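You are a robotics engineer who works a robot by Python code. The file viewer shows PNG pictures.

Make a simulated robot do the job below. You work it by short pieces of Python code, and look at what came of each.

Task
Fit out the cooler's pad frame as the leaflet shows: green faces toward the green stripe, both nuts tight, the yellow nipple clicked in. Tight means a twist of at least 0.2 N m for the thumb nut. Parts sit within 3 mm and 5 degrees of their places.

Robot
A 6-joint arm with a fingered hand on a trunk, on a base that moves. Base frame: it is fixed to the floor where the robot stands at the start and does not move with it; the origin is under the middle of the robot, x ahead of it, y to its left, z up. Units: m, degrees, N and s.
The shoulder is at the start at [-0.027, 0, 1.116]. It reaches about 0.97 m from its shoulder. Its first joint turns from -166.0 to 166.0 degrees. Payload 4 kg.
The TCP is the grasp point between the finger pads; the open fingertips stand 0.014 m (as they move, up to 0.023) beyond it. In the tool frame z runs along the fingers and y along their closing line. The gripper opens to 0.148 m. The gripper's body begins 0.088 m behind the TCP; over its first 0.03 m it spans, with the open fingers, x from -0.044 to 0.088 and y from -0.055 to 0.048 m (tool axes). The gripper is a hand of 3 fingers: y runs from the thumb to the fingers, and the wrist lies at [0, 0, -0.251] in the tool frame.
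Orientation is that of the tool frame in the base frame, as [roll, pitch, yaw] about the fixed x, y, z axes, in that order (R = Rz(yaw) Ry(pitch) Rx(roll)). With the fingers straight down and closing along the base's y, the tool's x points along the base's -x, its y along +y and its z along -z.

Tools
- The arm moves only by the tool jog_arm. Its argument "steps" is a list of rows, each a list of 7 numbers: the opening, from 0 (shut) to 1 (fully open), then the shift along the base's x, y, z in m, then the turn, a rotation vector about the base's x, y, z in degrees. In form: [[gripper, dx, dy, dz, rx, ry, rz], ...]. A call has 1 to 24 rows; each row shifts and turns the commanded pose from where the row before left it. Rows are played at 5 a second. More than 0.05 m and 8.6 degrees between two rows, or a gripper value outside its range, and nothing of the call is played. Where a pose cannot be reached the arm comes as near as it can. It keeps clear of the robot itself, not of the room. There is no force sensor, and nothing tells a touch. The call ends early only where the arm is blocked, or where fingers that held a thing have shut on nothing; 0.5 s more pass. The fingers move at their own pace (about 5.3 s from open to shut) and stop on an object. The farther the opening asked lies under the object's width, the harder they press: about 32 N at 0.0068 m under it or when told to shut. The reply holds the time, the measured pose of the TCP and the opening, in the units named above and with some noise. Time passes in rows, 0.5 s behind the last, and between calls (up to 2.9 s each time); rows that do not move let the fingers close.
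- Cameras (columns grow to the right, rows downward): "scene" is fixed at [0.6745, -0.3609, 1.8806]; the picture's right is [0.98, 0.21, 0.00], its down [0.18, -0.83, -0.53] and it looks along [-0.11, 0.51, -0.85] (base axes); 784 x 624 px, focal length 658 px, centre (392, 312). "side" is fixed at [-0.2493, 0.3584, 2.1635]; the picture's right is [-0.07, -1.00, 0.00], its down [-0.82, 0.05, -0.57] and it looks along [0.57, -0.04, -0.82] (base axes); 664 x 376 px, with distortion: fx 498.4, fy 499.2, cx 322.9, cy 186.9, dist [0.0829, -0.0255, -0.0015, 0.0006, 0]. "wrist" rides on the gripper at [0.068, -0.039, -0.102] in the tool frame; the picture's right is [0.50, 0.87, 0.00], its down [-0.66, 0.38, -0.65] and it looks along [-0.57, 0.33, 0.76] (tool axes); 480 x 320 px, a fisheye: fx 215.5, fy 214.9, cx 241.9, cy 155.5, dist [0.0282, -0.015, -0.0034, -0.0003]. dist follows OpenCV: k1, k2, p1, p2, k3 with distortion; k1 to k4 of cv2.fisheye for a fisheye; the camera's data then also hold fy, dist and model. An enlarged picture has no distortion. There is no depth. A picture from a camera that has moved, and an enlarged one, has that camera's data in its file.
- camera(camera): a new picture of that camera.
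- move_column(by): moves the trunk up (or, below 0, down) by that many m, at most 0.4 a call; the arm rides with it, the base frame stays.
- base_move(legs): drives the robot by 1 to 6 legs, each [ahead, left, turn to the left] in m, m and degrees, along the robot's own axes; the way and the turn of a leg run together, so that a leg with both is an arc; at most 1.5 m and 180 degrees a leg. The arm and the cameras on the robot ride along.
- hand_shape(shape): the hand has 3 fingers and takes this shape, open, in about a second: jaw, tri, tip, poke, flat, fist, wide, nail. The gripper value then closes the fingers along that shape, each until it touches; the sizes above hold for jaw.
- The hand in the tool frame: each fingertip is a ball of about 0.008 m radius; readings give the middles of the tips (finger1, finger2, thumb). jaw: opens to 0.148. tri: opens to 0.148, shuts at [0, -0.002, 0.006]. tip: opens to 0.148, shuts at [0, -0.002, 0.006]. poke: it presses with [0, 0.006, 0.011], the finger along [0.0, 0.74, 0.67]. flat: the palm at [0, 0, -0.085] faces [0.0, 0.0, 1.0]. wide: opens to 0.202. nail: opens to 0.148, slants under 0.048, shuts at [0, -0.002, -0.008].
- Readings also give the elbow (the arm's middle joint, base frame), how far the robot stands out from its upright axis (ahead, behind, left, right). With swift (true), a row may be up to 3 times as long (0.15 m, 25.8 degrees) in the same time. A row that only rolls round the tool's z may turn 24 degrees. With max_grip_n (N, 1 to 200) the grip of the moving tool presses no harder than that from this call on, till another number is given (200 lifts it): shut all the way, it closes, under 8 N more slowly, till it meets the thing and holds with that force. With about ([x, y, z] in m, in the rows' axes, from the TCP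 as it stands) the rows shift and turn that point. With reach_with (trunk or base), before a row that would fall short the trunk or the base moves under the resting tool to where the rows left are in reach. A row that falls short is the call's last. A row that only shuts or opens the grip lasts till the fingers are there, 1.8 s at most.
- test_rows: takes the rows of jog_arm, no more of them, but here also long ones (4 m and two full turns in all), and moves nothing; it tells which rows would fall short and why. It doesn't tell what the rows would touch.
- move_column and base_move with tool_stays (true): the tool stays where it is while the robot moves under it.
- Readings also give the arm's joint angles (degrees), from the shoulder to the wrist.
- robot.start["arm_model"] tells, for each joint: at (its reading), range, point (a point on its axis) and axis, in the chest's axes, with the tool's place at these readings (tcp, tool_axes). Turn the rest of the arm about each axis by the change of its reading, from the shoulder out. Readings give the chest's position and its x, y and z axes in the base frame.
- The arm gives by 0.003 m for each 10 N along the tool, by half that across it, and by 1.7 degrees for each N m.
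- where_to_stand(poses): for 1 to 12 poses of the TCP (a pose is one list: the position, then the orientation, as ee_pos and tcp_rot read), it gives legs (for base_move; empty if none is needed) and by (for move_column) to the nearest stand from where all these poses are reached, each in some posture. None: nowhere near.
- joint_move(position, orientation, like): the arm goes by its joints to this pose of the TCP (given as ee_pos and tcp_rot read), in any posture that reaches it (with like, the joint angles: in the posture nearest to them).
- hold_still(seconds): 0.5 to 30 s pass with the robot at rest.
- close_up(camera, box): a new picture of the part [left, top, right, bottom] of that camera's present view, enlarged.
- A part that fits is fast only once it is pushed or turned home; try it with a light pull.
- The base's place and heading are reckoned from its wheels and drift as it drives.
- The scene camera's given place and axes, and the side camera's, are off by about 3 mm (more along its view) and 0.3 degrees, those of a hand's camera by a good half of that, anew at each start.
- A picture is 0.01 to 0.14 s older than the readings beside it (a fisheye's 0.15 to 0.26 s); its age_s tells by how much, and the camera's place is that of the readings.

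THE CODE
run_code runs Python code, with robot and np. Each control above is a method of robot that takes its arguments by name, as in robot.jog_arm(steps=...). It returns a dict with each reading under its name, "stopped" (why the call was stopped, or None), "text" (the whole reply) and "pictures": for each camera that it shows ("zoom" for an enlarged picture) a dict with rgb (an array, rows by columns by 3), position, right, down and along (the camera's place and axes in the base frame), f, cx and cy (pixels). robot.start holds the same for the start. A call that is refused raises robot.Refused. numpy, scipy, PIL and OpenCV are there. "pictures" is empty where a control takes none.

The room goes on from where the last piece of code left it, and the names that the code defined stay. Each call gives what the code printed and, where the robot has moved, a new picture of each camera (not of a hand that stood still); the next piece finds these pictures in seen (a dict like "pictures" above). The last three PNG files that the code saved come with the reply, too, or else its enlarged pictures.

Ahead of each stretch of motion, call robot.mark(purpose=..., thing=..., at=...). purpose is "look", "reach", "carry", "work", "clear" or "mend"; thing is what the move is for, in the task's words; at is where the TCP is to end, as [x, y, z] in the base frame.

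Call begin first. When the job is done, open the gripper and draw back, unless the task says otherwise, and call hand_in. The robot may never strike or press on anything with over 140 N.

Request:
begin()

```text
The code runs in /workdir/runs/start0.
time: 0.0
ee_pos: [0.3447, -0.0303, 1.2076]
tcp_rot: [-179.9, 0.0, 180.0]
grip_width: 0.1479
shape: jaw
fingertips: [[0.0707, 0.0407, 0.0063], [-0.071, 0.0411, 0.0055], [-0.0007, -0.082, 0.0052]]
joint angles: [5.6, -9.9, 0.0, 103.4, 0.8, 78.4, -95.7]
elbow: [0.002, -0.0003, 1.4902]
trunk travel left (down, up): [-0.267, 0.05]
robot x, y, heading: [0.0022, 0.0002, 0.1]
stands out: [0.427, 0.283, 0.33, 0.26]
chest position: [-0.0571, -0.0006, 1.1211]
chest axes: [[0.9901, 0.0, -0.1405], [0.0, 1.0, 0.0], [0.1405, 0.0, 0.9901]]
at 0 s; pictures: scene, wrist, side
```

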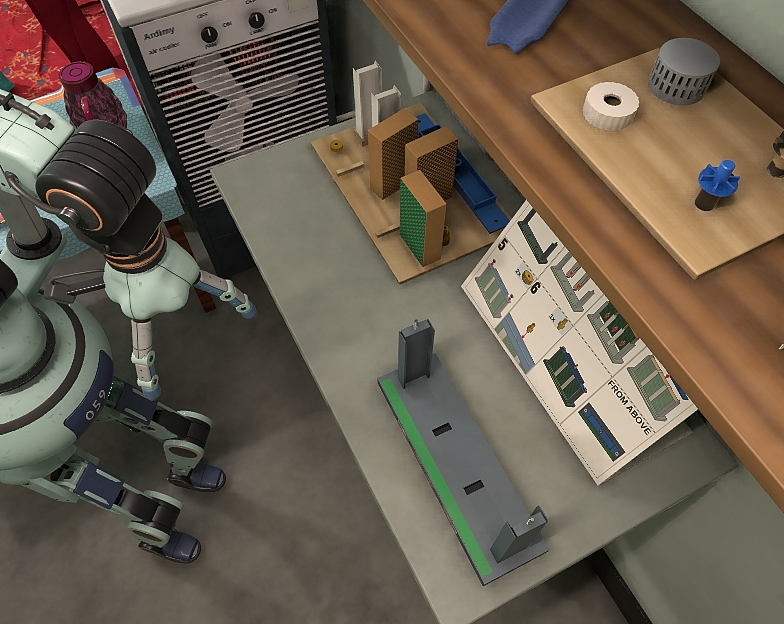

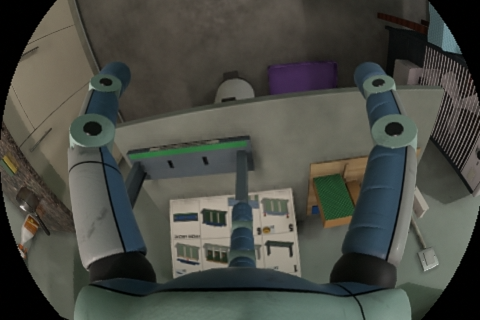

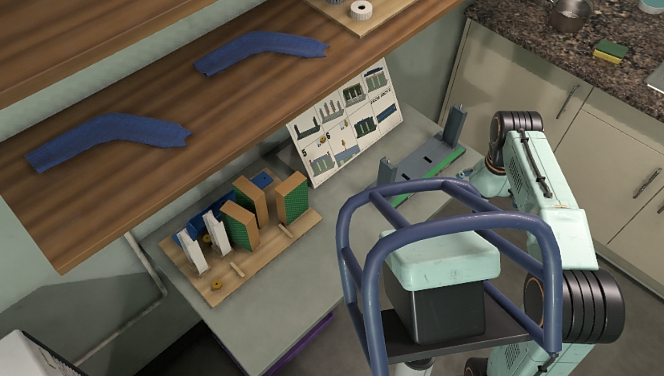

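```python
from PIL import Image
import json
def save(p,name):
    Image.fromarray(np.asarray(p['rgb']).astype(np.uint8)).save(name)
def cu(cam,box,name=None):
    r=robot.close_up(camera=cam,box=box)
    p=r['pictures']['zoom']
    if name: save(p,name)
    return p
a=cu('side',[280,50,410,190],'a.png')
b=cu('scene',[450,190,710,490],'b.png')
c=cu('scene',[300,50,520,290],'c.png')
print({k:v for k,v in a.items() if k!='rgb'},a['rgb'].shape)
print({k:(v if k!='pictures' else {kk:{x:y for x,y in vv.items() if x!='rgb'} for kk,vv in v.items()}) for k,v in robot.start.items()})
```

```text
{'position': array([-0.2493,  0.3584,  2.1635]), 'right': array([-0.0657, -0.9978,  0.    ]), 'down': array([-0.8175,  0.0538, -0.5735]), 'along': array([ 0.5722, -0.0377, -0.8192]), 'f': 1352.8, 'cx': 272.1, 'cy': 368.1, 'age_s': 0.041} (377, 664, 3)
{'stopped': None, 'text': 'time: 0.0\nee_pos: [0.3447, -0.0303, 1.2076]\ntcp_rot: [-179.9, 0.0, 180.0]\ngrip_width: 0.1479\nshape: jaw\nfingertips: [[0.0707, 0.0407, 0.0063], [-0.071, 0.0411, 0.0055], [-0.0007, -0.082, 0.0052]]\njoint angles: [5.6, -9.9, 0.0, 103.4, 0.8, 78.4, -95.7]\nelbow: [0.002, -0.0003, 1.4902]\ntrunk travel left (down, up): [-0.267, 0.05]\nrobot x, y, heading: [0.0022, 0.0002, 0.1]\nstands out: [0.427, 0.283, 0.33, 0.26]\nchest position: [-0.0571, -0.0006, 1.1211]\nchest axes: [[0.9901, 0.0, -0.1405], [0.0, 1.0, 0.0], [0.1405, 0.0, 0.9901]]', 'time': 0.0, 'ee_pos': [0.3447, -0.0303, 1.2076], 'tcp_rot': [-179.9, 0.0, 180.0], 'grip_width': 0.1479, 'shape': 'jaw', 'fingertips': [[0.0707, 0.0407, 0.0063], [-0.071, 0.0411, 0.0055], [-0.0007, -0.082, 0.0052]], 'joint angles': [5.6, -9.9, 0.0, 103.4, 0.8, 78.4, -95.7], 'elbow': [0.002, -0.0003, 1.4902], 'trunk travel left (down, up)': [-0.267, 0.05], 'robot x, y, heading': [0.0022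, 0.0002, 0.1], 'stands out': [0.427, 0.283, 0.33, 0.26], 'chest position': [-0.0571, -0.0006, 1.1211], 'chest axes': [[0.9901, 0.0, -0.1405], [0.0, 1.0, 0.0], [0.1405, 0.0, 0.9901]], 'pictures': {'scene': {'position': array([ 0.6745, -0.3609,  1.8806]), 'right': array([0.9774, 0.2112, 0.    ]), 'down': array([ 0.1796, -0.8314, -0.5258]), 'along': array([-0.1111,  0.514 , -0.8506]), 'f': 657.5, 'cx': 392.0, 'cy': 312.0, 'age_s': 0.026}, 'wrist': {'position': array([ 0.2754, -0.0692,  1.3113]), 'right': array([-4.988e-01,  8.667e-01,  8.000e-04]), 'down': array([0.6567, 0.3773, 0.653 ]), 'along': array([ 0.5657,  0.3262, -0.7574]), 'f': 215.5, 'cx': 241.9, 'cy': 155.5, 'fy': 214.9, 'dist': array([ 0.0282, -0.015 , -0.0034, -0.0003]), 'model': 'fisheye', 'age_s': 0.188}, 'side': {'position': array([-0.2493,  0.3584,  2.1635]), 'right': array([-0.0657, -0.9978,  0.    ]), 'down': array([-0.8175,  0.0538, -0.5735]), 'along': array([ 0.5722, -0.0377, -0.8192]), 'f': 498.4, 'cx': 322.9, 'cy': 186.9, 'fy': 499.2, 'dist': array([ 0.0829, -0.0255, -0.0015,  0.0006,  0.    ]), 'model': 'radial', 'age_s': 0.041}}, 'arm_model': {'at': [5.6, -9.87, 0.0, 103.41, 0.81, 78.41, -95.7], 'range': [[-164.0, 164.0], [-84.0, 118.0], [0.0, 0.0], [2.0, 147.0], [-164.0, 164.0], [-115.0, 115.0], [-172.0, 172.0]], 'point': [[0.03, 0.0, -0.1675], [0.03, 0.0, 0.0], [0.0108, 0.0019, 0.1107], [0.0034, 0.0026, 0.3754], [0.1156, -0.0084, 0.4065], [0.349, -0.0313, 0.392], [0.3589, -0.0313, 0.3227]], 'axis': [[0.0, 0.0, -1.0], [0.0976, 0.9952, 0.0], [0.0, 0.0, 0.0], [0.0976, 0.9952, 0.0], [0.9933, -0.0974, -0.0617], [0.0984, 0.995, 0.014], [0.1408, 0.0, -0.99]], 'slides': [False, False, False, False, False, False, False], 'tcp': [0.3843, -0.0313, 0.1438], 'tool_axes': [[-0.99, 0.0, -0.1408], [0.0, 1.0, 0.0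], [0.1408, 0.0, -0.99]]}}
at 0 s; pictures: a.png, b.png, c.png
```

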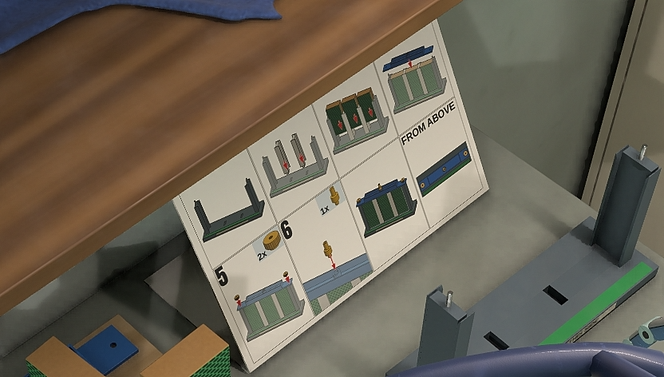

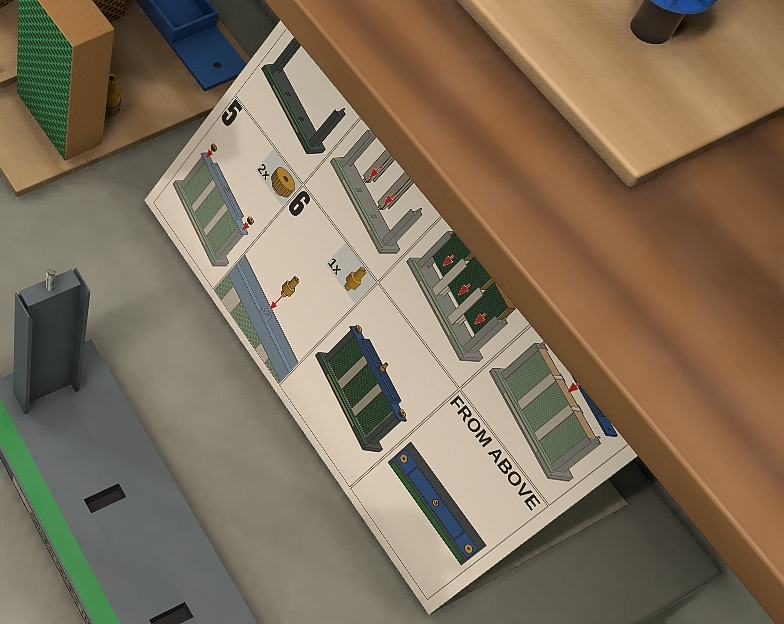

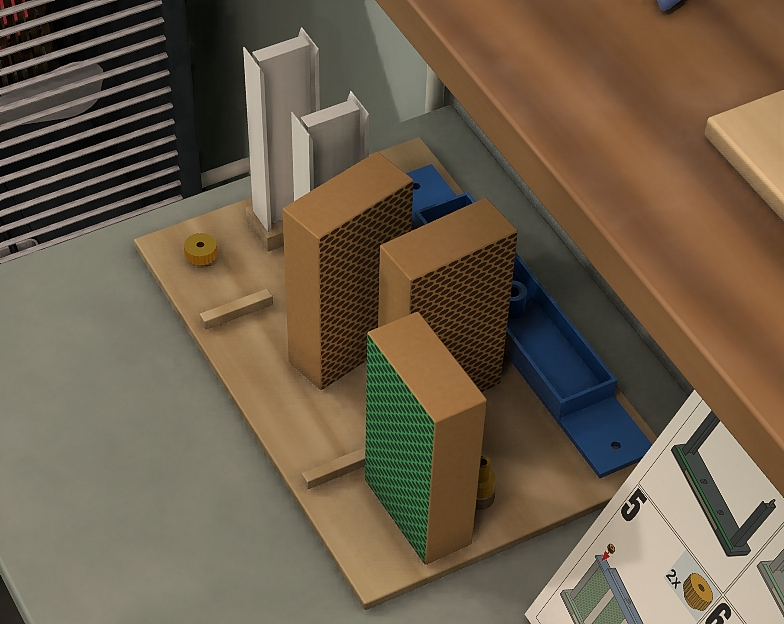

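```python
a=cu('wrist',[160,185,310,285],'a.png')
b=cu('side',[285,85,375,150],'b.png')
c=cu('side',[335,55,405,145],'c.png')
print(a['rgb'].shape)
```

```text
(480, 480, 3)
at 0 s; pictures: a.png, b.png, c.png
```

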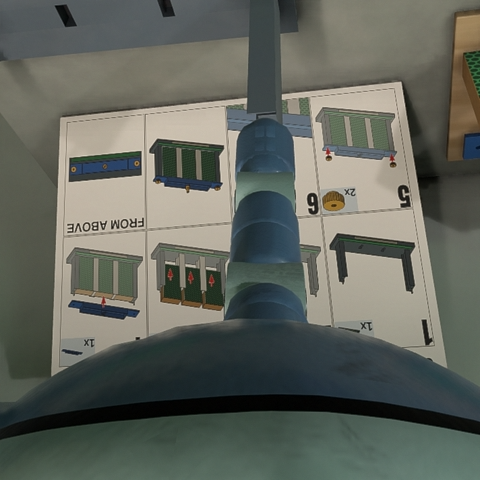

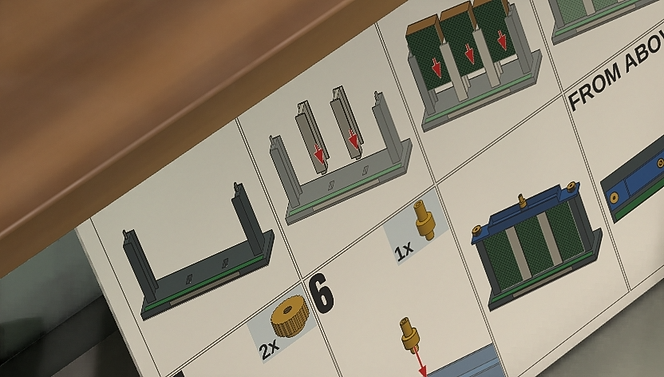

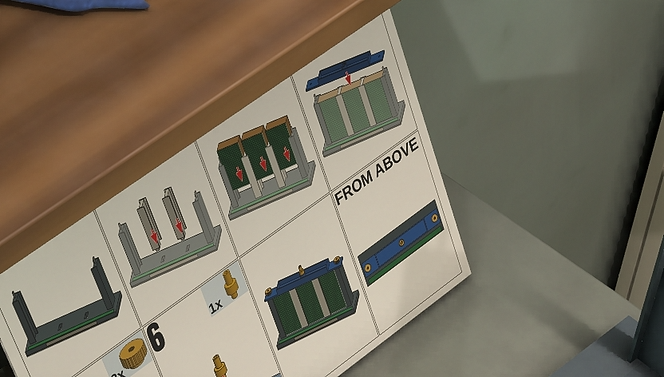

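```python
a=cu('side',[150,160,330,310],'a.png')
b=cu('side',[365,95,485,215],'b.png')
c=cu('scene',[360,300,570,600],'c.png')
```

```text
at 0 s; pictures: a.png, b.png, c.png
```

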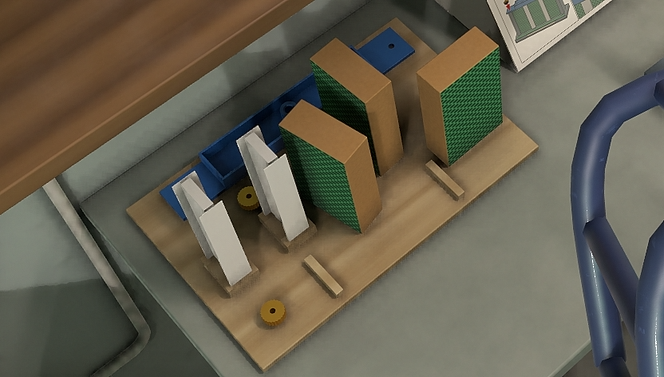

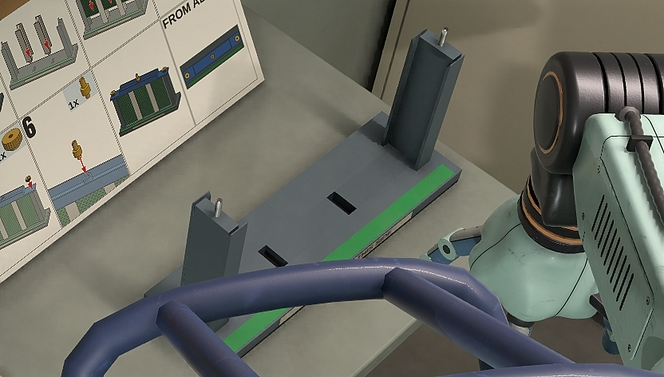

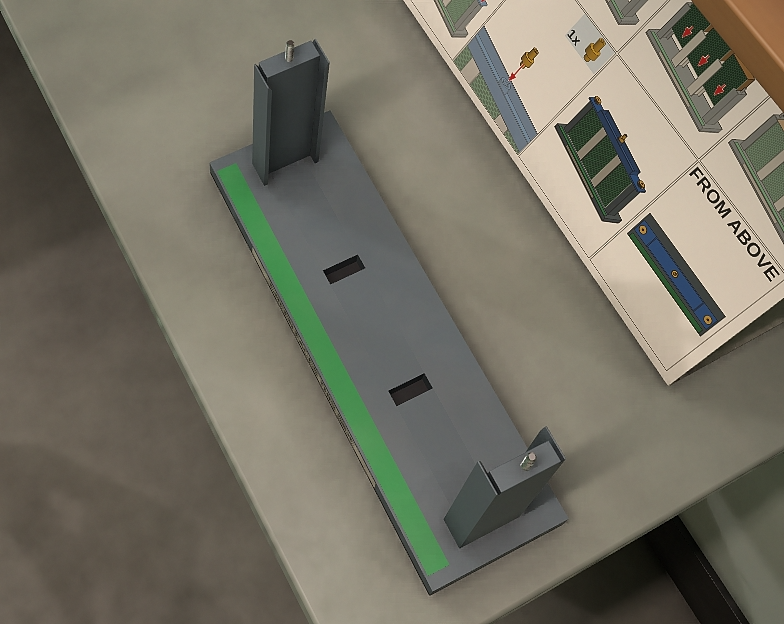

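```python
import cv2
from scipy.spatial.transform import Rotation as Rot
from scipy.optimize import least_squares
np.set_printoptions(precision=4,suppress=True,linewidth=150)
def camR(p): return np.array([p['right'],p['down'],p['along']]).T
def ray(p,u,v):
    f=p['f'];fy=p.get('fy',f)
    K=np.array([[f,0,p['cx']],[0,fy,p['cy']],[0,0,1.]])
    m=p.get('model')
    pt=np.array([[[u,v]]],float)
    if m=='fisheye': xy=cv2.fisheye.undistortPoints(pt,K,np.array(p['dist'],float)).ravel()
    elif m=='radial': xy=cv2.undistortPoints(pt,K,np.array(p['dist'],float)).ravel()
    else: xy=np.array([(u-p['cx'])/f,(v-p['cy'])/fy])
    d=camR(p)@np.array([xy[0],xy[1],1]); return np.array(p['position'],float),d/np.linalg.norm(d)
def proj(p,X):
    X=np.atleast_2d(np.array(X,float)); c=(X-p['position'])@camR(p)
    f=p['f'];fy=p.get('fy',f)
    K=np.array([[f,0,p['cx']],[0,fy,p['cy']],[0,0,1.]])
    m=p.get('model')
    if m=='fisheye': return cv2.fisheye.projectPoints(c.reshape(-1,1,3),np.zeros(3),np.zeros(3),K,np.array(p['dist'],float))[0].reshape(-1,2)
    if m=='radial': return cv2.projectPoints(c,np.zeros(3),np.zeros(3),K,np.array(p['dist'],float))[0].reshape(-1,2)
    return np.stack([c[:,0]/c[:,2]*f+p['cx'],c[:,1]/c[:,2]*fy+p['cy']],1)
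def tri(*obs):
    A=np.zeros((3,3));b=np.zeros(3);rs=[]
    for p,u,v in obs:
        o,d=ray(p,u,v);M=np.eye(3)-np.outer(d,d);A+=M;b+=M@o;rs.append((o,M))
    X=np.linalg.solve(A,b)
    return X,np.array([np.linalg.norm(M@(X-o)) for o,M in rs])
def onz(p,u,v,z):
    o,d=ray(p,u,v);return o+d*(z-o[2])/d[2]
P={}
P['sc_post1']=cu('scene',[355,305,485,409],'a.png')
P['sc_post2']=cu('scene',[445,485,575,589],'b.png')
P['sc_slots']=cu('scene',[395,405,525,509],'c.png')
```

```text
at 0 s; pictures: a.png, b.png, c.png
```

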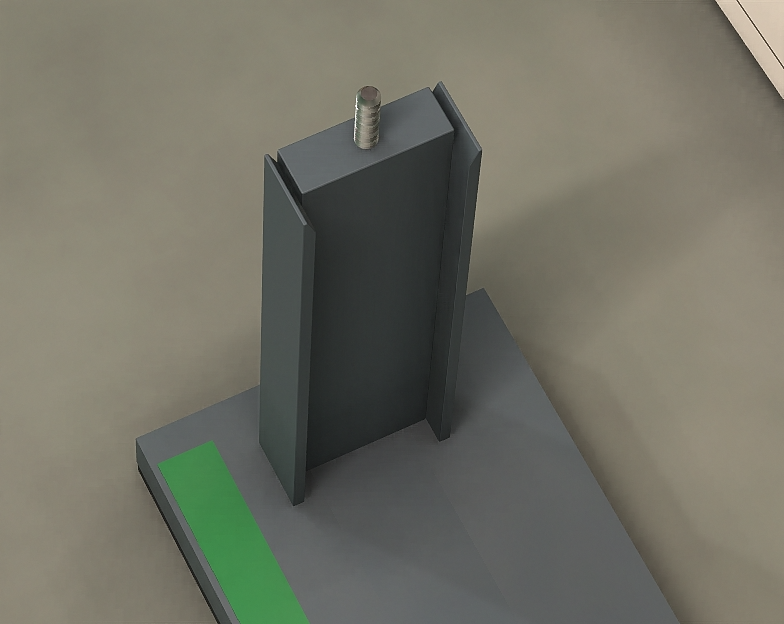

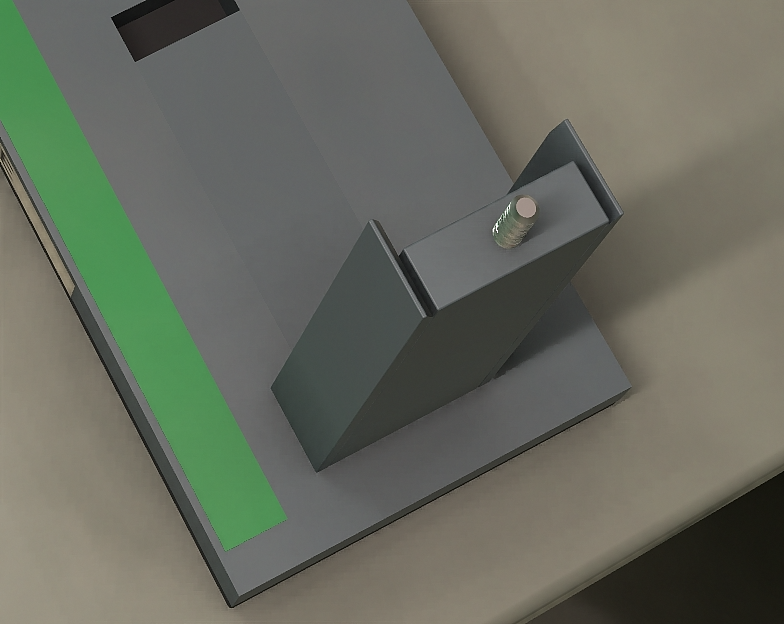

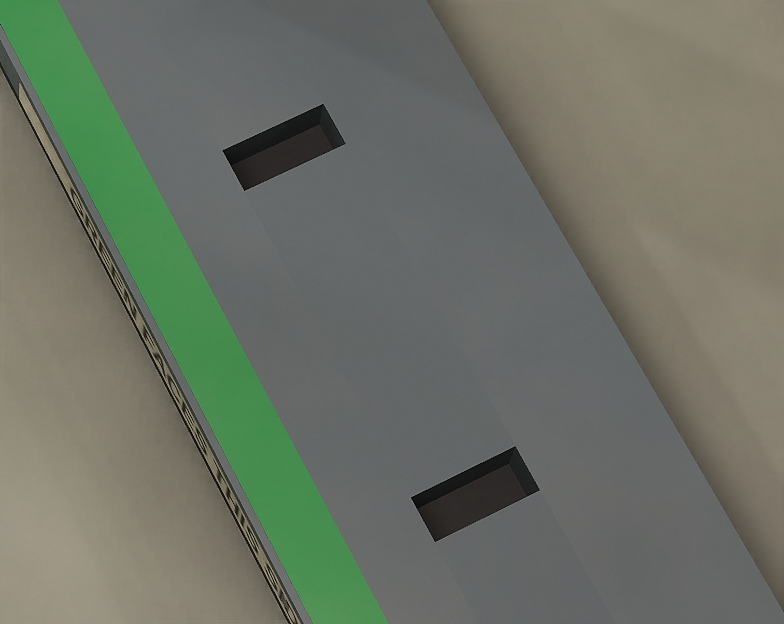

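```python
P['si_post2']=cu('side',[395,100,505,162],'a.png')
P['si_post1']=cu('side',[355,145,465,207],'b.png')
P['wr_frame']=cu('wrist',[110,110,280,220],'c.png')
```

```text
at 0 s; pictures: a.png, b.png, c.png
```

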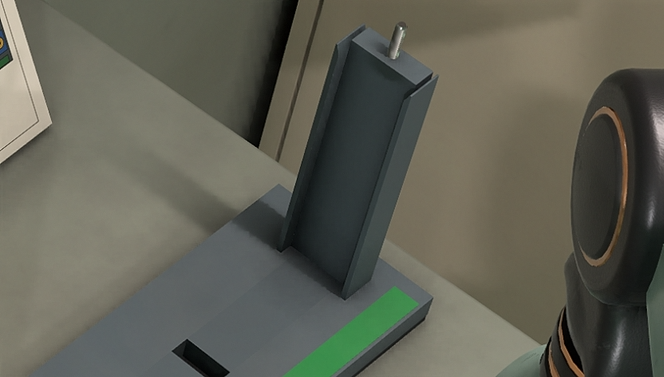

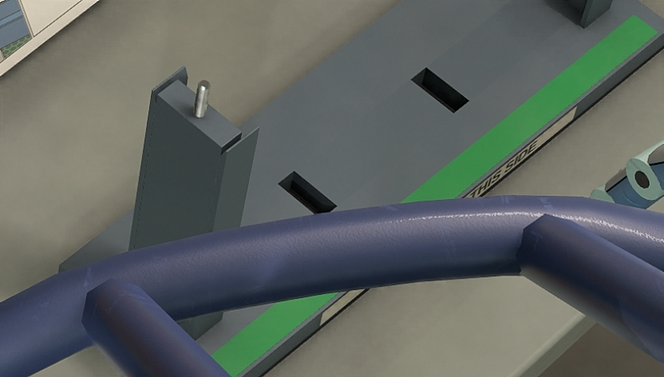

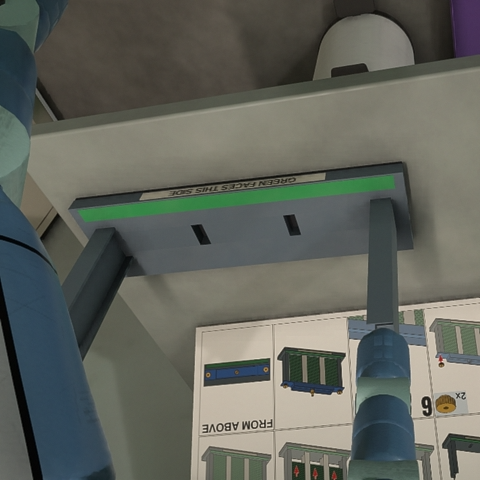

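```python
print('stud1 top',tri((P['sc_post1'],368.5,93),(P['si_post1'],205,85)))
print('stud2 top',tri((P['sc_post2'],526,207),(P['si_post2'],402,25)))
print('base corner near-right',tri((P['sc_post2'],237,596),(P['si_post2'],433,297)))
print('base corner far-right',tri((P['sc_post2'],632,388),(P['si_post2'],279,184)))
# slot2
for a,b in [((411,498),(455,113)),((515,446.5),(411,79)),((540,490),(426,67)),((435.5,542),(469,101))]:
    print('slot2',tri((P['sc_slots'],*a),(P['si_post1'],*b)))
for a,b in [((324,104),(278,184)),((345,144),(294,171))]:
    print('slot1',tri((P['sc_slots'],*a),(P['si_post1'],*b)))
print('3 view near-right corner',tri((P['sc_post2'],237,596),(P['si_post2'],433,297),(P['wr_frame'],69.5,209)))
P['sc_div']=cu('scene',[315,55,445,159],'a.png')
P['sc_pads']=cu('scene',[355,105,485,209],'b.png')
P['sc_pad3']=cu('scene',[385,165,515,269],'c.png')
```

```text
stud1 top (array([0.6029, 0.1207, 1.0668]), array([0.0038, 0.0038]))
stud2 top (array([ 0.7956, -0.1262,  1.0677]), array([0.0032, 0.0032]))
base corner near-right (array([ 0.7658, -0.1779,  0.8858]), array([0.0032, 0.0032]))
base corner far-right (array([ 0.8525, -0.1109,  0.8855]), array([0.0035, 0.0035]))
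slot2 (array([ 0.7149, -0.0486,  0.8861]), array([0.0038, 0.0038]))
slot2 (array([ 0.739 , -0.0297,  0.8862]), array([0.0035, 0.0035]))
slot2 (array([ 0.7469, -0.0393,  0.8858]), array([0.0035, 0.0035]))
slot2 (array([ 0.7229, -0.058 ,  0.8853]), array([0.0036, 0.0036]))
slot1 (array([0.6755, 0.0522, 0.8852]), array([0.0039, 0.0039]))
slot1 (array([0.683 , 0.0424, 0.8853]), array([0.0036, 0.0036]))
3 view near-right corner (array([ 0.7665, -0.177 ,  0.8796]), array([0.0033, 0.0051, 0.0039]))
at 0 s; pictures: a.png, b.png, c.png
```

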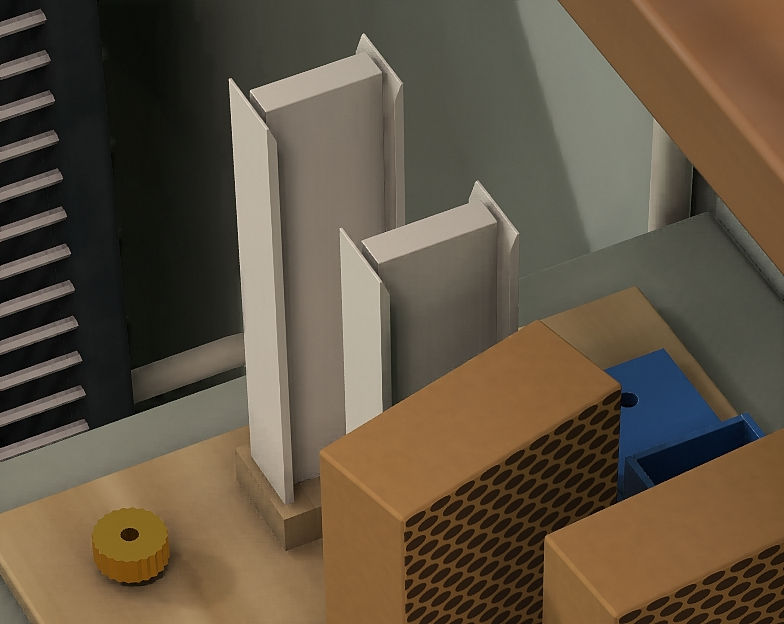

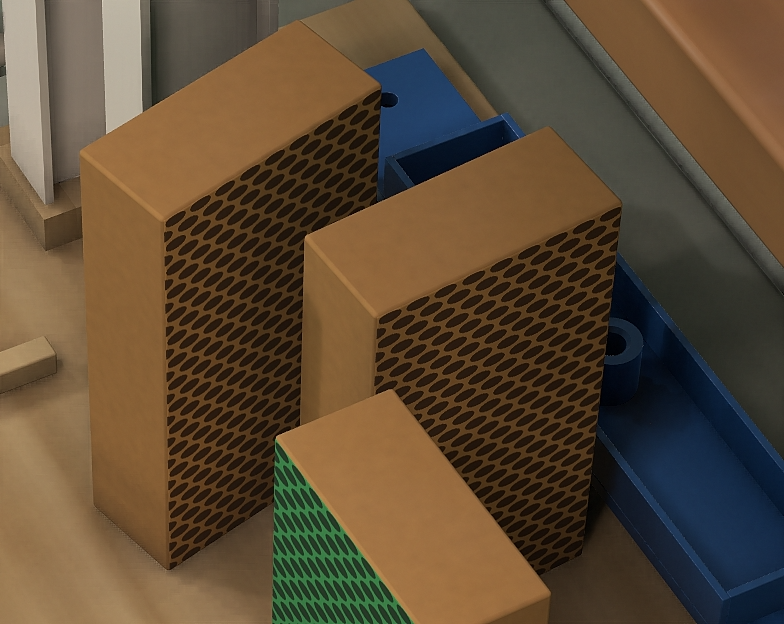

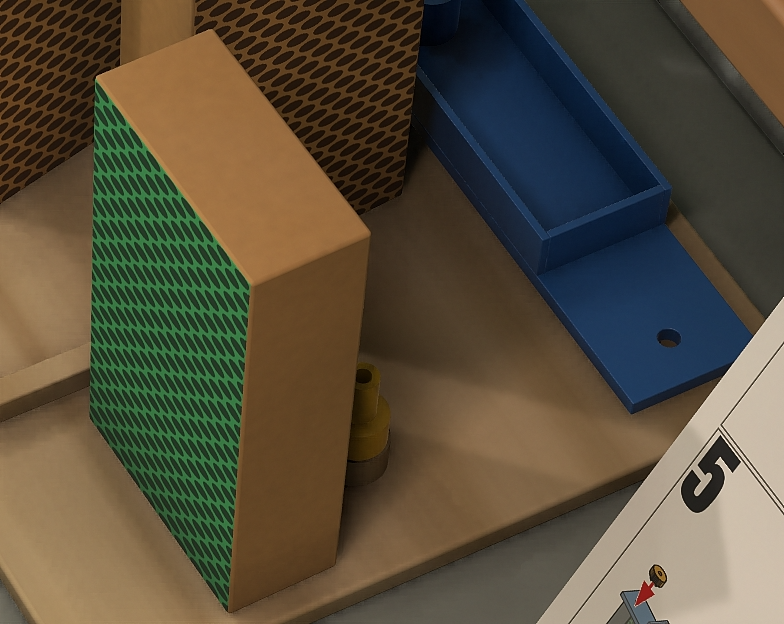

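```python
P['si_div']=cu('side',[150,205,270,295],'a.png')
P['si_pads']=cu('side',[205,168,325,255],'b.png')
P['wr_parts']=cu('wrist',[295,140,385,235],'c.png')
```

```text
at 0 s; pictures: a.png, b.png, c.png
```

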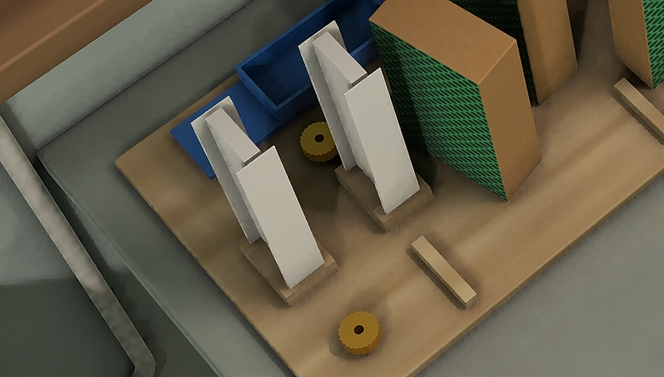

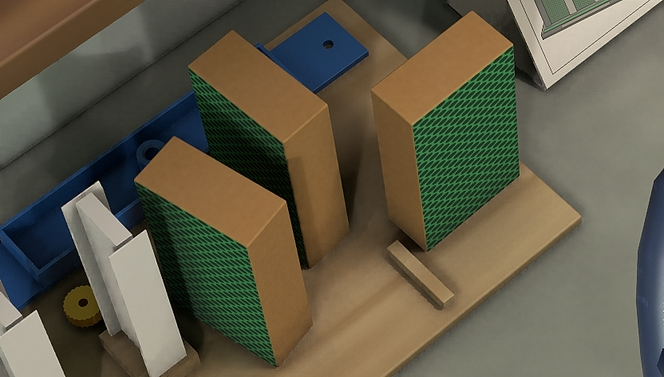

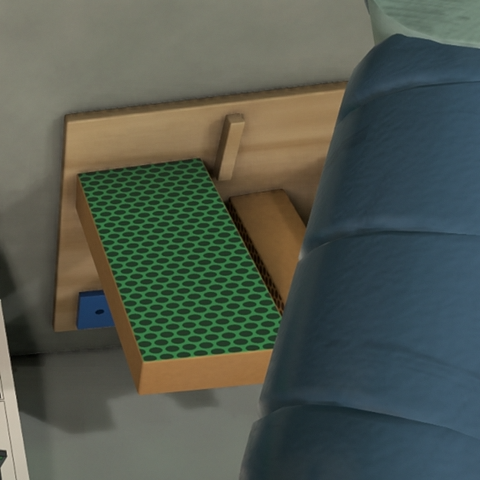

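```python
def camof(k): return {'sc':'scene','si':'side','wr':'wrist'}[k[:2]]
OBS={
'stud1':[('sc_post1',368.5,93),('si_post1',205,85)],
'stud2':[('sc_post2',526,207),('si_post2',402,25)],
'bNR':[('sc_post2',237,596),('si_post2',433,297),('wr_frame',69.5,209)],
'bFR':[('sc_post2',632,388),('si_post2',279,184)],
'bNL':[('sc_post1',136,439),('wr_frame',403,171)],
'bFL':[('sc_post1',484,288.5),('wr_frame',413.5,249)],
's2a':[('sc_slots',411,498),('si_post1',455,113),('wr_frame',201,224)],
's2b':[('sc_slots',515,446.5),('si_post1',411,79),('wr_frame',211,243.5)],
's2c':[('sc_slots',540,490),('si_post1',426,67),('wr_frame',200.5,245)],
's2d':[('sc_slots',435.5,542),('si_post1',469,101),('wr_frame',191,225.5)],
's1a':[('sc_slots',222.5,151),('wr_frame',294,214)],
's1b':[('sc_slots',324,104),('si_post1',278,184),('wr_frame',301,234.5)],
's1c':[('sc_slots',345,144),('si_post1',294,171),('wr_frame',290,236)],
's1d':[('sc_slots',244.5,191),('wr_frame',283.5,215)],
'dA1':[('sc_div',231,79),('si_div',236,174)],
'dA2':[('sc_div',268,128),('si_div',274,146)],
'dA3':[('sc_div',401,81),('si_div',229,96)],
'dA4':[('sc_div',362,34),('si_div',191,123)],
'dB1':[('sc_div',342,228),('si_div',344,94)],
'dB2':[('sc_div',381,281),('si_div',381,68)],
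'dB3':[('sc_div',518,233),('si_div',335,20)],
'dB4':[('sc_div',477,181),('si_div',298,46)],
'p1a':[('sc_pads',81,151),('si_pads',247,249)],
'p1b':[('sc_pads',301,20),('si_pads',134,180)],
'p1c':[('sc_pads',381,85),('si_pads',173,136)],
'p1d':[('sc_pads',163,221),('si_pads',286,201)],
'p2a':[('sc_pads',305,235),('si_pads',283,143)],
'p2b':[('sc_pads',548,127),('si_pads',188,67)],
'p2c':[('sc_pads',622,203),('si_pads',232,30)],
'p2d':[('sc_pads',375,318),('si_pads',328,105)],
'p3a':[('sc_pad3',96,75),('si_pads',412,125)],
'p3b':[('sc_pad3',212,29),('si_pads',371,90)],
'p3c':[('sc_pad3',370,234),('si_pads',472,11),('wr_parts',138,394)],
'p3d':[('sc_pad3',252,287),('si_pads',514,45),('wr_parts',142,362)],
'p3bot':[('sc_pad3',230,613),('si_pads',520,177),('wr_parts',79,174)],
'p3bot2':[('sc_pad3',89,416),('si_pads',426,253),('wr_parts',200,158)],
'nut1':[('sc_div',130,534),('si_div',359,329)],
'trayh':[('sc_pad3',669,337),('si_pads',328,45),('wr_parts',99,312)],
'trayc':[('sc_pad3',632,409),('si_pads',369,52),('wr_parts',78,294)],
}
CAL={c:np.zeros(6) for c in['scene','side','wrist']}
def corr(p,cam,x=None):
    x=CAL[cam] if x is None else x
    R=camR(p); U,_,Vt=np.linalg.svd(R); R=U@Vt
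    q=dict(p); q['position']=np.array(p['position'])+R@x[:3]
    R2=R@Rot.from_rotvec(x[3:]).as_matrix()
    q['right'],q['down'],q['along']=R2.T
    return q
def C(k): return corr(P[k],camof(k))
KNOWN={}
def bundle(verbose=True):
    names=list(OBS)
    X0=[KNOWN[n][0] if n in KNOWN else tri(*[(C(k),u,v) for k,u,v in OBS[n]])[0] for n in names]
    cams=['scene','side','wrist']
    keys=sorted({k for n in names for k,_,_ in OBS[n]})
    idx={k:[(i,u,v) for i,n in enumerate(names) for kk,u,v in OBS[n] if kk==k] for k in keys}
    def res(x):
        cal={c:x[6*i:6*i+6] for i,c in enumerate(cams)}
        X=x[18:].reshape(-1,3); r=[]
        for k in keys:
            a=np.array(idx[k]); q=corr(P[k],camof(k),cal[camof(k)])
            Xi=X[a[:,0].astype(int)]
            sig=1.0
            if camof(k)=='wrist': sig=np.sqrt(1+(0.0004*q['f']/np.linalg.norm(Xi-q['position'],axis=1))**2)[:,None]
            r.append(((proj(q,Xi)-a[:,1:])/sig).ravel())
        for c in cams:
            s=0.55 if c=='wrist' else 1
            r.append(cal[c]/(s*np.array([.002,.002,.004,.0035,.0035,.0035])))
        for i,n in enumerate(names):
            if n in KNOWN: r.append((X[i]-KNOWN[n][0])/KNOWN[n][1])
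        return np.concatenate(r)
    s=least_squares(res,np.concatenate([np.concatenate([CAL[c] for c in cams]),np.ravel(X0)]),x_scale=0.001,loss='soft_l1',f_scale=2)
    for i,c in enumerate(cams): CAL[c]=s.x[6*i:6*i+6]
    X=dict(zip(names,s.x[18:].reshape(-1,3)))
    for c in cams: print(c,CAL[c][:3]*1000,np.degrees(CAL[c][3:]))
    if verbose:
      for n in names: print(n,X[n],[np.round(proj(C(k),X[n])[0]-[u,v],1).tolist() for k,u,v in OBS[n]])
    return X
X=bundle()
```

```text
scene [-1.8972  1.1752  1.2743] [-0.0042 -0.1508 -0.0862]
side [-1.9957 -0.7767 -0.0697] [-0.0883 -0.1664  0.1278]
wrist [-0.2777  0.1668 -0.0811] [-0.0379  0.0011 -0.1039]
stud1 [0.6008 0.124  1.063 ] [[-0.3, 0.2], [-0.6, -0.5]]
stud2 [ 0.7948 -0.1233  1.062 ] [[-0.1, 0.1], [-0.3, -0.2]]
bNR [ 0.7648 -0.1752  0.8789] [[0.4, -0.3], [0.6, 1.0], [-0.8, 0.2]]
bFR [ 0.8519 -0.1078  0.8788] [[-0.1, 0.1], [-0.2, -0.2]]
bNL [0.5429 0.1092 0.8779] [[-0.0, 0.0], [0.1, 0.1]]
bFL [0.6298 0.176  0.8799] [[0.0, -0.0], [-0.1, -0.1]]
s2a [ 0.7135 -0.0454  0.8803] [[-0.2, 0.2], [-0.3, -0.2], [0.3, 0.3]]
s2b [ 0.7376 -0.0264  0.8802] [[0.1, 0.0], [0.2, 0.3], [0.2, 0.6]]
s2c [ 0.7455 -0.0361  0.8799] [[0.1, -0.1], [0.3, 0.2], [0.3, 0.2]]
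s2d [ 0.7215 -0.0549  0.8794] [[0.1, -0.1], [0.2, 0.1], [-0.1, -0.3]]
s1a [0.6494 0.0367 0.88  ] [[-0.0, 0.0], [0.2, 0.2]]
s1b [0.6737 0.0557 0.8799] [[-0.1, 0.1], [-0.2, -0.1], [0.0, 0.3]]
s1c [0.6812 0.0457 0.88  ] [[0.2, -0.2], [0.4, 0.3], [0.0, -0.2]]
s1d [0.6572 0.0273 0.8788] [[0.0, -0.0], [-0.1, -0.1]]
dA1 [0.3701 0.6648 1.0471] [[0.0, -0.0], [0.0, 0.0]]
dA2 [0.3876 0.6435 1.0477] [[-0.1, 0.1], [-0.1, -0.2]]
dA3 [0.4242 0.6736 1.0485] [[-0.1, 0.1], [-0.2, -0.2]]
dA4 [0.4065 0.6948 1.0477] [[0.3, -0.3], [0.5, 0.6]]
dB1 [0.4213 0.6033 1.0472] [[0.1, -0.1], [0.1, 0.2]]
dB2 [0.4387 0.5817 1.0475] [[-0.2, 0.2], [-0.3, -0.4]]
dB3 [0.4756 0.6121 1.0477] [[0.0, -0.0], [0.1, 0.1]]
dB4 [0.4579 0.6338 1.0471] [[0.3, -0.2], [0.4, 0.5]]
p1a [0.4327 0.5242 1.0294] [[-0.5, 0.4], [-0.9, -1.0]]
p1b [0.4867 0.595  1.0298] [[-0.3, 0.2], [-0.5, -0.6]]
p1c [0.5169 0.5716 1.03  ] [[0.2, -0.2], [0.4, 0.5]]
p1d [0.4641 0.5001 1.0299] [[0.2, -0.2], [0.4, 0.4]]
p2a [0.5071 0.5027 1.0304] [[-0.1, 0.1], [-0.1, -0.1]]
p2b [0.5704 0.5646 1.0297] [[-0.0, 0.0], [-0.1, -0.1]]
p2c [0.5979 0.537  1.0298] [[0.0, -0.0], [0.1, 0.1]]
p2d [0.5342 0.4744 1.0297] [[0.2, -0.1], [0.3, 0.4]]
p3a [0.5153 0.4218 1.0304] [[-0.1, 0.1], [-0.3, -0.3]]
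p3b [0.5446 0.4474 1.0297] [[-0.1, 0.1], [-0.3, -0.3]]
p3c [0.6031 0.3805 1.0291] [[0.0, -0.1], [0.1, 0.1], [-0.1, -0.1]]
p3d [0.5741 0.3546 1.029 ] [[-0.1, -0.2], [-0.1, -0.2], [-0.5, -0.3]]
p3bot [0.5737 0.3558 0.8712] [[-0.6, -0.1], [-1.2, -0.9], [-1.9, -0.6]]
p3bot2 [0.5146 0.4224 0.872 ] [[0.3, -0.1], [0.5, 0.2], [0.5, -0.3]]
nut1 [0.3372 0.6173 0.8883] [[0.3, -0.2], [0.4, 0.5]]
trayh [0.6934 0.4901 0.8776] [[-0.1, 0.2], [-0.1, -0.5], [0.6, -0.1]]
trayc [0.6859 0.46   0.8751] [[0.2, 0.3], [0.3, 0.6], [1.1, 0.9]]
at 0 s; pictures: none, as the robot has not moved
```

```python
P['si_shelf']=cu('side',[20,190,190,290],'a.png')
P['sc_shelf']=cu('scene',[340,0,620,260],'b.png')
P['sc_full']=robot.camera(camera='scene')['pictures']['scene']
P['si_full']=robot.camera(camera='side')['pictures']['side']
Image.fromarray(P['si_full']['rgb']).resize((1328,752),Image.LANCZOS).save('c.png')
```

```text
at 0 s; pictures: a.png, b.png, c.png
```

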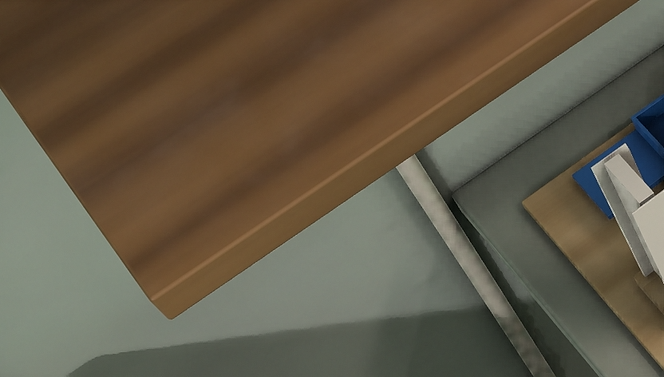

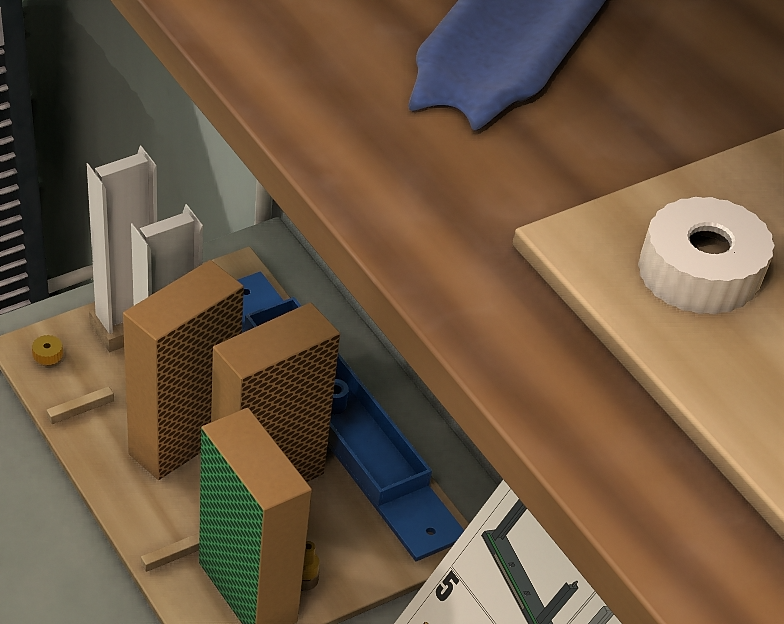

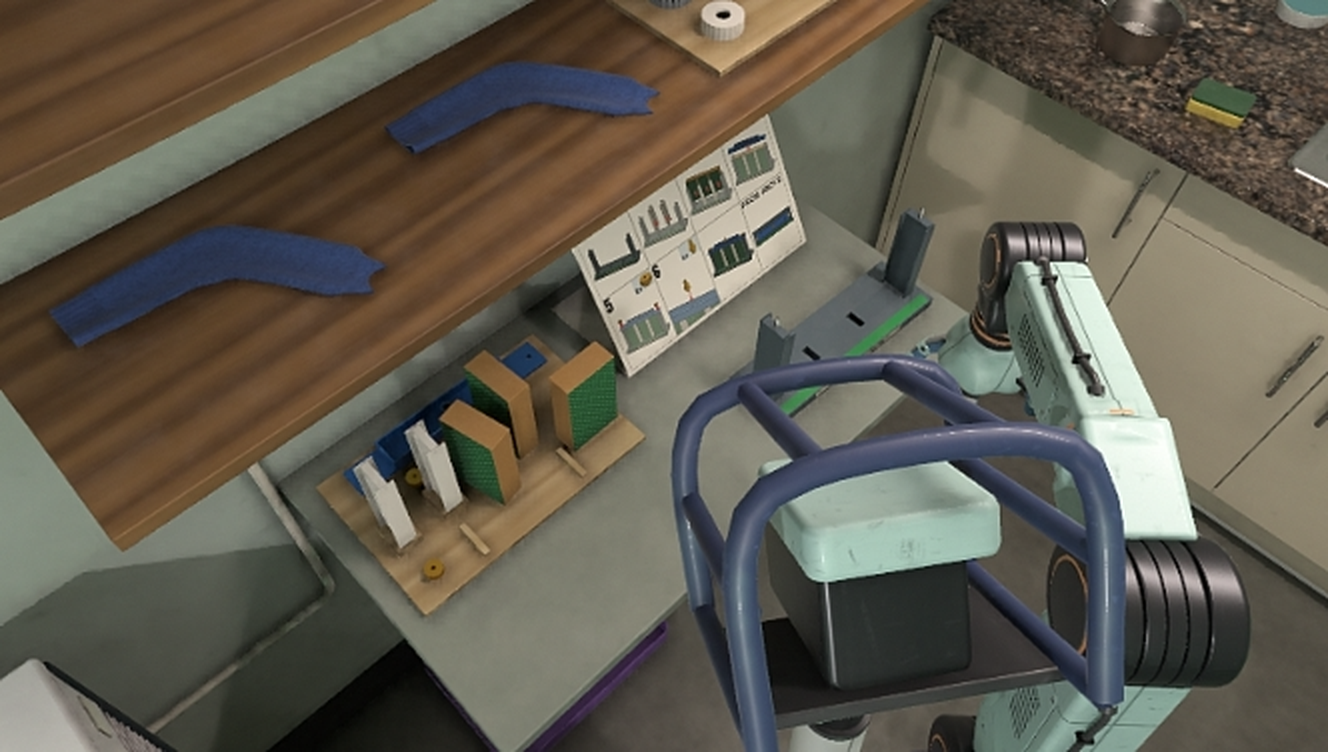

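```python
O=(X['stud1']+X['stud2'])/2; O[2]=0
d=X['stud1']-X['stud2']; TH=np.degrees(np.arctan2(d[1],d[0]))-90
def Rz(a): return Rot.from_euler('z',a,degrees=True).as_matrix()
RF=Rz(TH); print(O,TH,np.linalg.norm(d))
def L(x): return (np.array(x)-O)@RF
def W(l): return O+np.array(l)@RF.T
def plane(p,a,b):
    o,d1=ray(p,*a);_,d2=ray(p,*b);n=np.cross(d1,d2);return n/np.linalg.norm(n),o
n,o=plane(C('sc_shelf'),(110,0),(642,623))
for k,px in [('si_shelf',(170,320)),('si_shelf',(640,0)),('si_full',(463,0))]:
    oo,dd=ray(C(k),*px); x=oo+dd*((o-oo)@n)/(dd@n); print('shelf low edge',x,L(x))
print('board on shelf',L(tri((C('sc_shelf'),515,232),(C('si_full'),360,35))[0]))
for n_ in X: print(n_,L(X[n_]))
for px in [(211,168),(441,623),(515,623),(735,465)]: print('table',L(onz(C('sc_full'),*px,0.862)))
for px in [(140,241),(250,375)]: print('table',L(onz(C('si_full'),*px,0.862)))
for px in [(461,287),(597,484)]: print('leaflet',L(onz(C('sc_full'),*px,0.865)))
print('robot',L([0,0,0]),'tcp',L(robot.start['ee_pos']))
print('nut2',L(onz(C('si_div'),319,139,0.8883)))
```

```text
[0.6978 0.0003 0.    ] 38.11621198564157 0.31433286367645746
shelf low edge [0.0779 0.7055 1.5146] [-0.0524  0.9375  1.5146]
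shelf low edge [0.2587 0.5615 1.4487] [0.0009 0.7125 1.4487]
shelf low edge [ 1.0058 -0.1257  1.2665] [ 0.1645 -0.2893  1.2665]
board on shelf [0.1312 0.1689 1.4096]
stud1 [-0.      0.1572  1.063 ]
stud2 [ 0.     -0.1572  1.062 ]
bNR [-0.0557 -0.1795  0.8789]
bFR [ 0.0545 -0.1802  0.8788]
bNL [-0.0547  0.1812  0.8779]
bFL [0.0549 0.1802 0.8799]
s2a [-0.0159 -0.0457  0.8803]
s2b [ 0.0148 -0.0456  0.8802]
s2c [ 0.015  -0.0582  0.8799]
s2d [-0.0155 -0.0581  0.8794]
s1a [-0.0156  0.0585  0.88  ]
s1b [0.0152 0.0584 0.8799]
s1c [0.0149 0.0459 0.88  ]
s1d [-0.0153  0.0463  0.8788]
dA1 [0.1523 0.7251 1.0471]
dA2 [0.1529 0.6975 1.0477]
dA3 [0.2003 0.6986 1.0485]
dA4 [0.1995 0.7262 1.0477]
dB1 [0.1546 0.645  1.0472]
dB2 [0.155  0.6173 1.0475]
dB3 [0.2027 0.6184 1.0477]
dB4 [0.2022 0.6465 1.0471]
p1a [0.1148 0.5757 1.0294]
p1b [0.2009 0.5982 1.0298]
p1c [0.2103 0.5611 1.03  ]
p1d [0.1246 0.5375 1.0299]
p2a [0.1601 0.513  1.0304]
p2b [0.248  0.5226 1.0297]
p2c [0.2526 0.4839 1.0298]
p2d [0.1639 0.474  1.0297]
p3a [0.1166 0.4442 1.0304]
p3b [0.1554 0.4463 1.0297]
p3c [0.1601 0.3576 1.0291]
p3d [0.1213 0.355  1.029 ]
p3bot [0.1217 0.3562 0.8712]
p3bot2 [0.1164 0.4452 0.872 ]
nut1 [0.0971 0.708  0.8883]
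trayh [0.2989 0.388  0.8776]
trayc [0.2743 0.369  0.8751]
table [-0.1592  0.784   0.862 ]
table [-0.1328 -0.1958  0.862 ]
table [-0.0391 -0.2411  0.862 ]
table [ 0.3949 -0.1972  0.862 ]
table [0.3725 0.7927 0.862 ]
table [-0.1474  0.7825  0.862 ]
leaflet [0.1669 0.2891 0.865 ]
leaflet [ 0.1786 -0.1276  0.865 ]
robot [-0.5492  0.4305  0.    ] tcp [-0.2967  0.1938  1.2076]
nut2 [0.2329 0.6469 0.8883]
at 0 s; pictures: none, as the robot has not moved
```

```python
P['si_sh2']=cu('side',[290,0,420,75],'a.png')
P['sc_hand']=cu('scene',[20,110,280,410],'b.png')
P['si_hand']=cu('side',[440,100,600,215],'c.png')
```

```text
at 0 s; pictures: a.png, b.png, c.png
```

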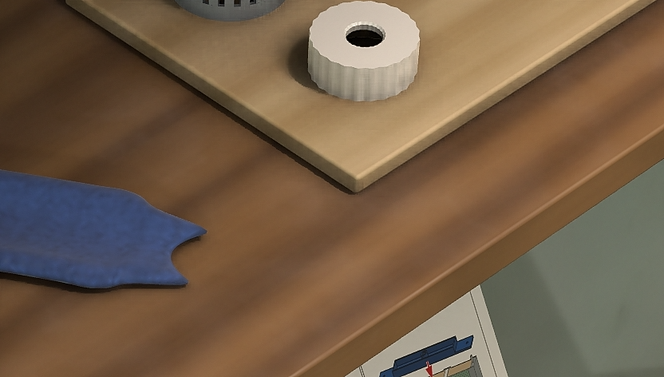

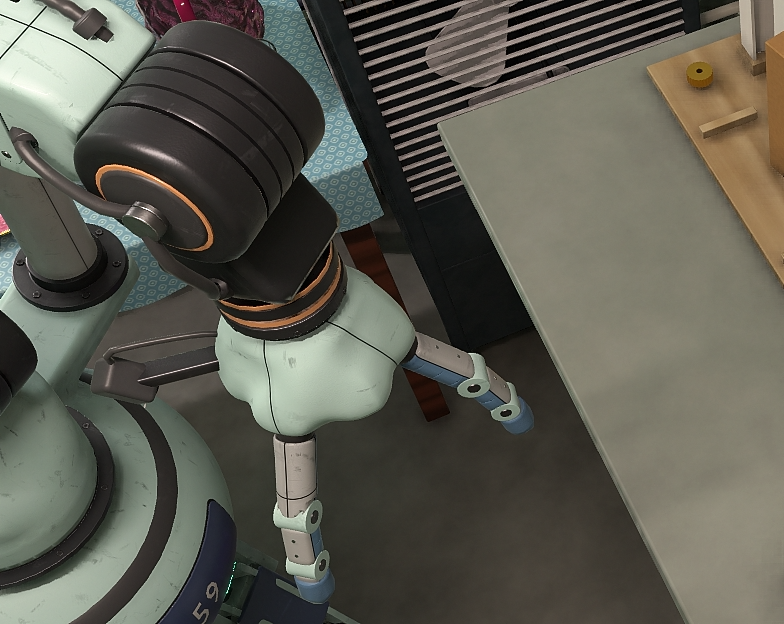

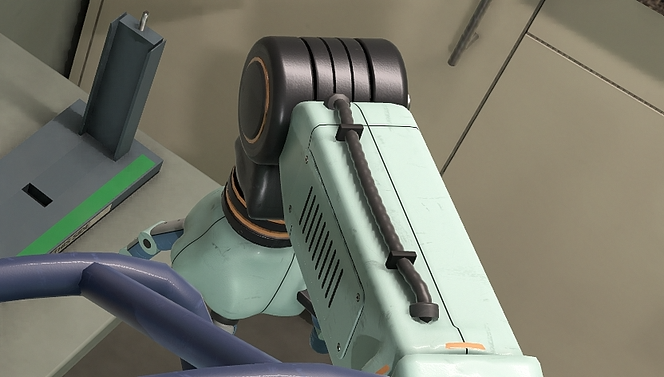

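```python
for a,b in [((515,232),(357,179)),((711,238),(365,34)),((410,110),(187,283)),((476,130),(207,233)),((513,244),(357,192))]:
    x,e=tri((C('sc_shelf'),*a),(C('si_sh2'),*b));print(L(x),e)
for z in [1.40,1.39]:
  print('top',z,[L(onz(C(k),*px,z)) for k,px in [('si_shelf',(153,301)),('si_shelf',(595,0)),('si_sh2',(290,376)),('si_sh2',(663,126)),('sc_shelf',(135,0)),('sc_shelf',(668,623))]])
for z in [1.38,1.37,1.36,1.35]:
  print('low',z,[L(onz(C(k),*px,z))[:2] for k,px in [('si_shelf',(170,320)),('si_shelf',(640,0)),('si_sh2',(350,376)),('si_sh2',(663,151)),('sc_shelf',(110,0)),('sc_shelf',(642,623)),('sc_full',(783,514))]])
def Rtool(r): return Rot.from_euler('xyz',r['tcp_rot'],degrees=True).as_matrix()
s=robot.start;R0=Rtool(s);p0=np.array(s['ee_pos'])
tips=p0+np.array(s['fingertips'])@R0.T
print(proj(C('sc_hand'),tips),proj(P['sc_hand'],tips),proj(C('si_hand'),tips))
wr=p0+R0@[0,0,-.251];print('wrist',proj(C('sc_hand'),wr),proj(C('si_hand'),wr),P['si_hand']['f']/np.linalg.norm(wr-P['si_hand']['position']),P['sc_hand']['f']/((wr-P['sc_hand']['position'])@P['sc_hand']['along']))
def onplane(p,u,v,x0,n):
    o,d=ray(p,u,v);return o+d*((np.array(x0)-o)@n)/(d@n)
for px in [(310,590),(308,566),(298,518),(293,438)]:
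    print((onplane(C('sc_hand'),*px,p0,np.array([1,0,0]))-p0)@R0)
nn=R0@np.array([0.5,0.866,0])
for px in [(519,417),(507,403),(474,376),(410,351)]:
    q=(onplane(C('sc_hand'),*px,p0,nn)-p0)@R0;print(np.hypot(q[0],q[1]),q[2])
```

```text
[0.1312 0.1696 1.4082] [0.0001 0.0001]
[0.1869 0.1118 1.428 ] [0.0003 0.0003]
[0.1365 0.2694 1.402 ] [0.0001 0.0001]
[0.1549 0.2411 1.4035] [0.0008 0.0008]
[0.1311 0.1694 1.4013] [0.0003 0.0003]
top 1.4 [array([0.0441, 0.9513, 1.4   ]), array([0.0513, 0.7183, 1.4   ]), array([0.064, 0.275, 1.4  ]), array([0.0696, 0.0288, 1.4   ]), array([0.0573, 0.4079, 1.4   ]), array([ 0.0735, -0.0321,  1.4   ])]
top 1.39 [array([0.0515, 0.9524, 1.39  ]), array([0.0588, 0.7164, 1.39  ]), array([0.0717, 0.2672, 1.39  ]), array([0.0774, 0.0179, 1.39  ]), array([0.0636, 0.4221, 1.39  ]), array([ 0.0801, -0.0271,  1.39  ])]
low 1.38 [array([0.045, 0.952]), array([0.0512, 0.6976]), array([0.0616, 0.2397]), array([0.0726, 0.0209]), array([0.058, 0.442]), array([ 0.0776, -0.0177]), array([ 0.0765, -0.279 ])]
low 1.37 [array([0.0522, 0.9531]), array([0.0585, 0.6955]), array([0.069 , 0.2317]), array([0.0802, 0.0101]), array([0.0641, 0.4562]), array([ 0.084 , -0.0127]), array([ 0.0829, -0.2792])]
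low 1.36 [array([0.0594, 0.9542]), array([0.0658, 0.6933]), array([0.0765, 0.2237]), array([ 0.0878, -0.0007]), array([0.0701, 0.4705]), array([ 0.0904, -0.0076]), array([ 0.0893, -0.2794])]
low 1.35 [array([0.0667, 0.9552]), array([0.0731, 0.6911]), array([0.0839, 0.2157]), array([ 0.0953, -0.0115]), array([0.0762, 0.4847]), array([ 0.0969, -0.0026]), array([ 0.0957, -0.2796])]
[[295.538  377.9729]
 [522.6228 419.8784]
 [325.1966 584.781 ]] [[289.0029 380.8401]
 [516.0748 422.412 ]
 [318.734  587.6326]] [[168.852  439.4323]
 [122.8732 266.5214]
 [319.9966 338.3903]]
wrist [[213.1276 143.9477]] [[316.6582 100.7924]] 1646.5148680109812 2417.1544528191143
[-0.     -0.0911 -0.0071]
[-0.     -0.0833 -0.0205]
[-0.     -0.0712 -0.052 ]
[-0.     -0.0465 -0.091 ]
0.08063268237263531 0.001507233365597525
0.07688727372840519 -0.015359875021647698
0.0650863580393889 -0.04842215675485968
0.039054006163239514 -0.08381341067629551
at 0 s; pictures: none, as the robot has not moved
```

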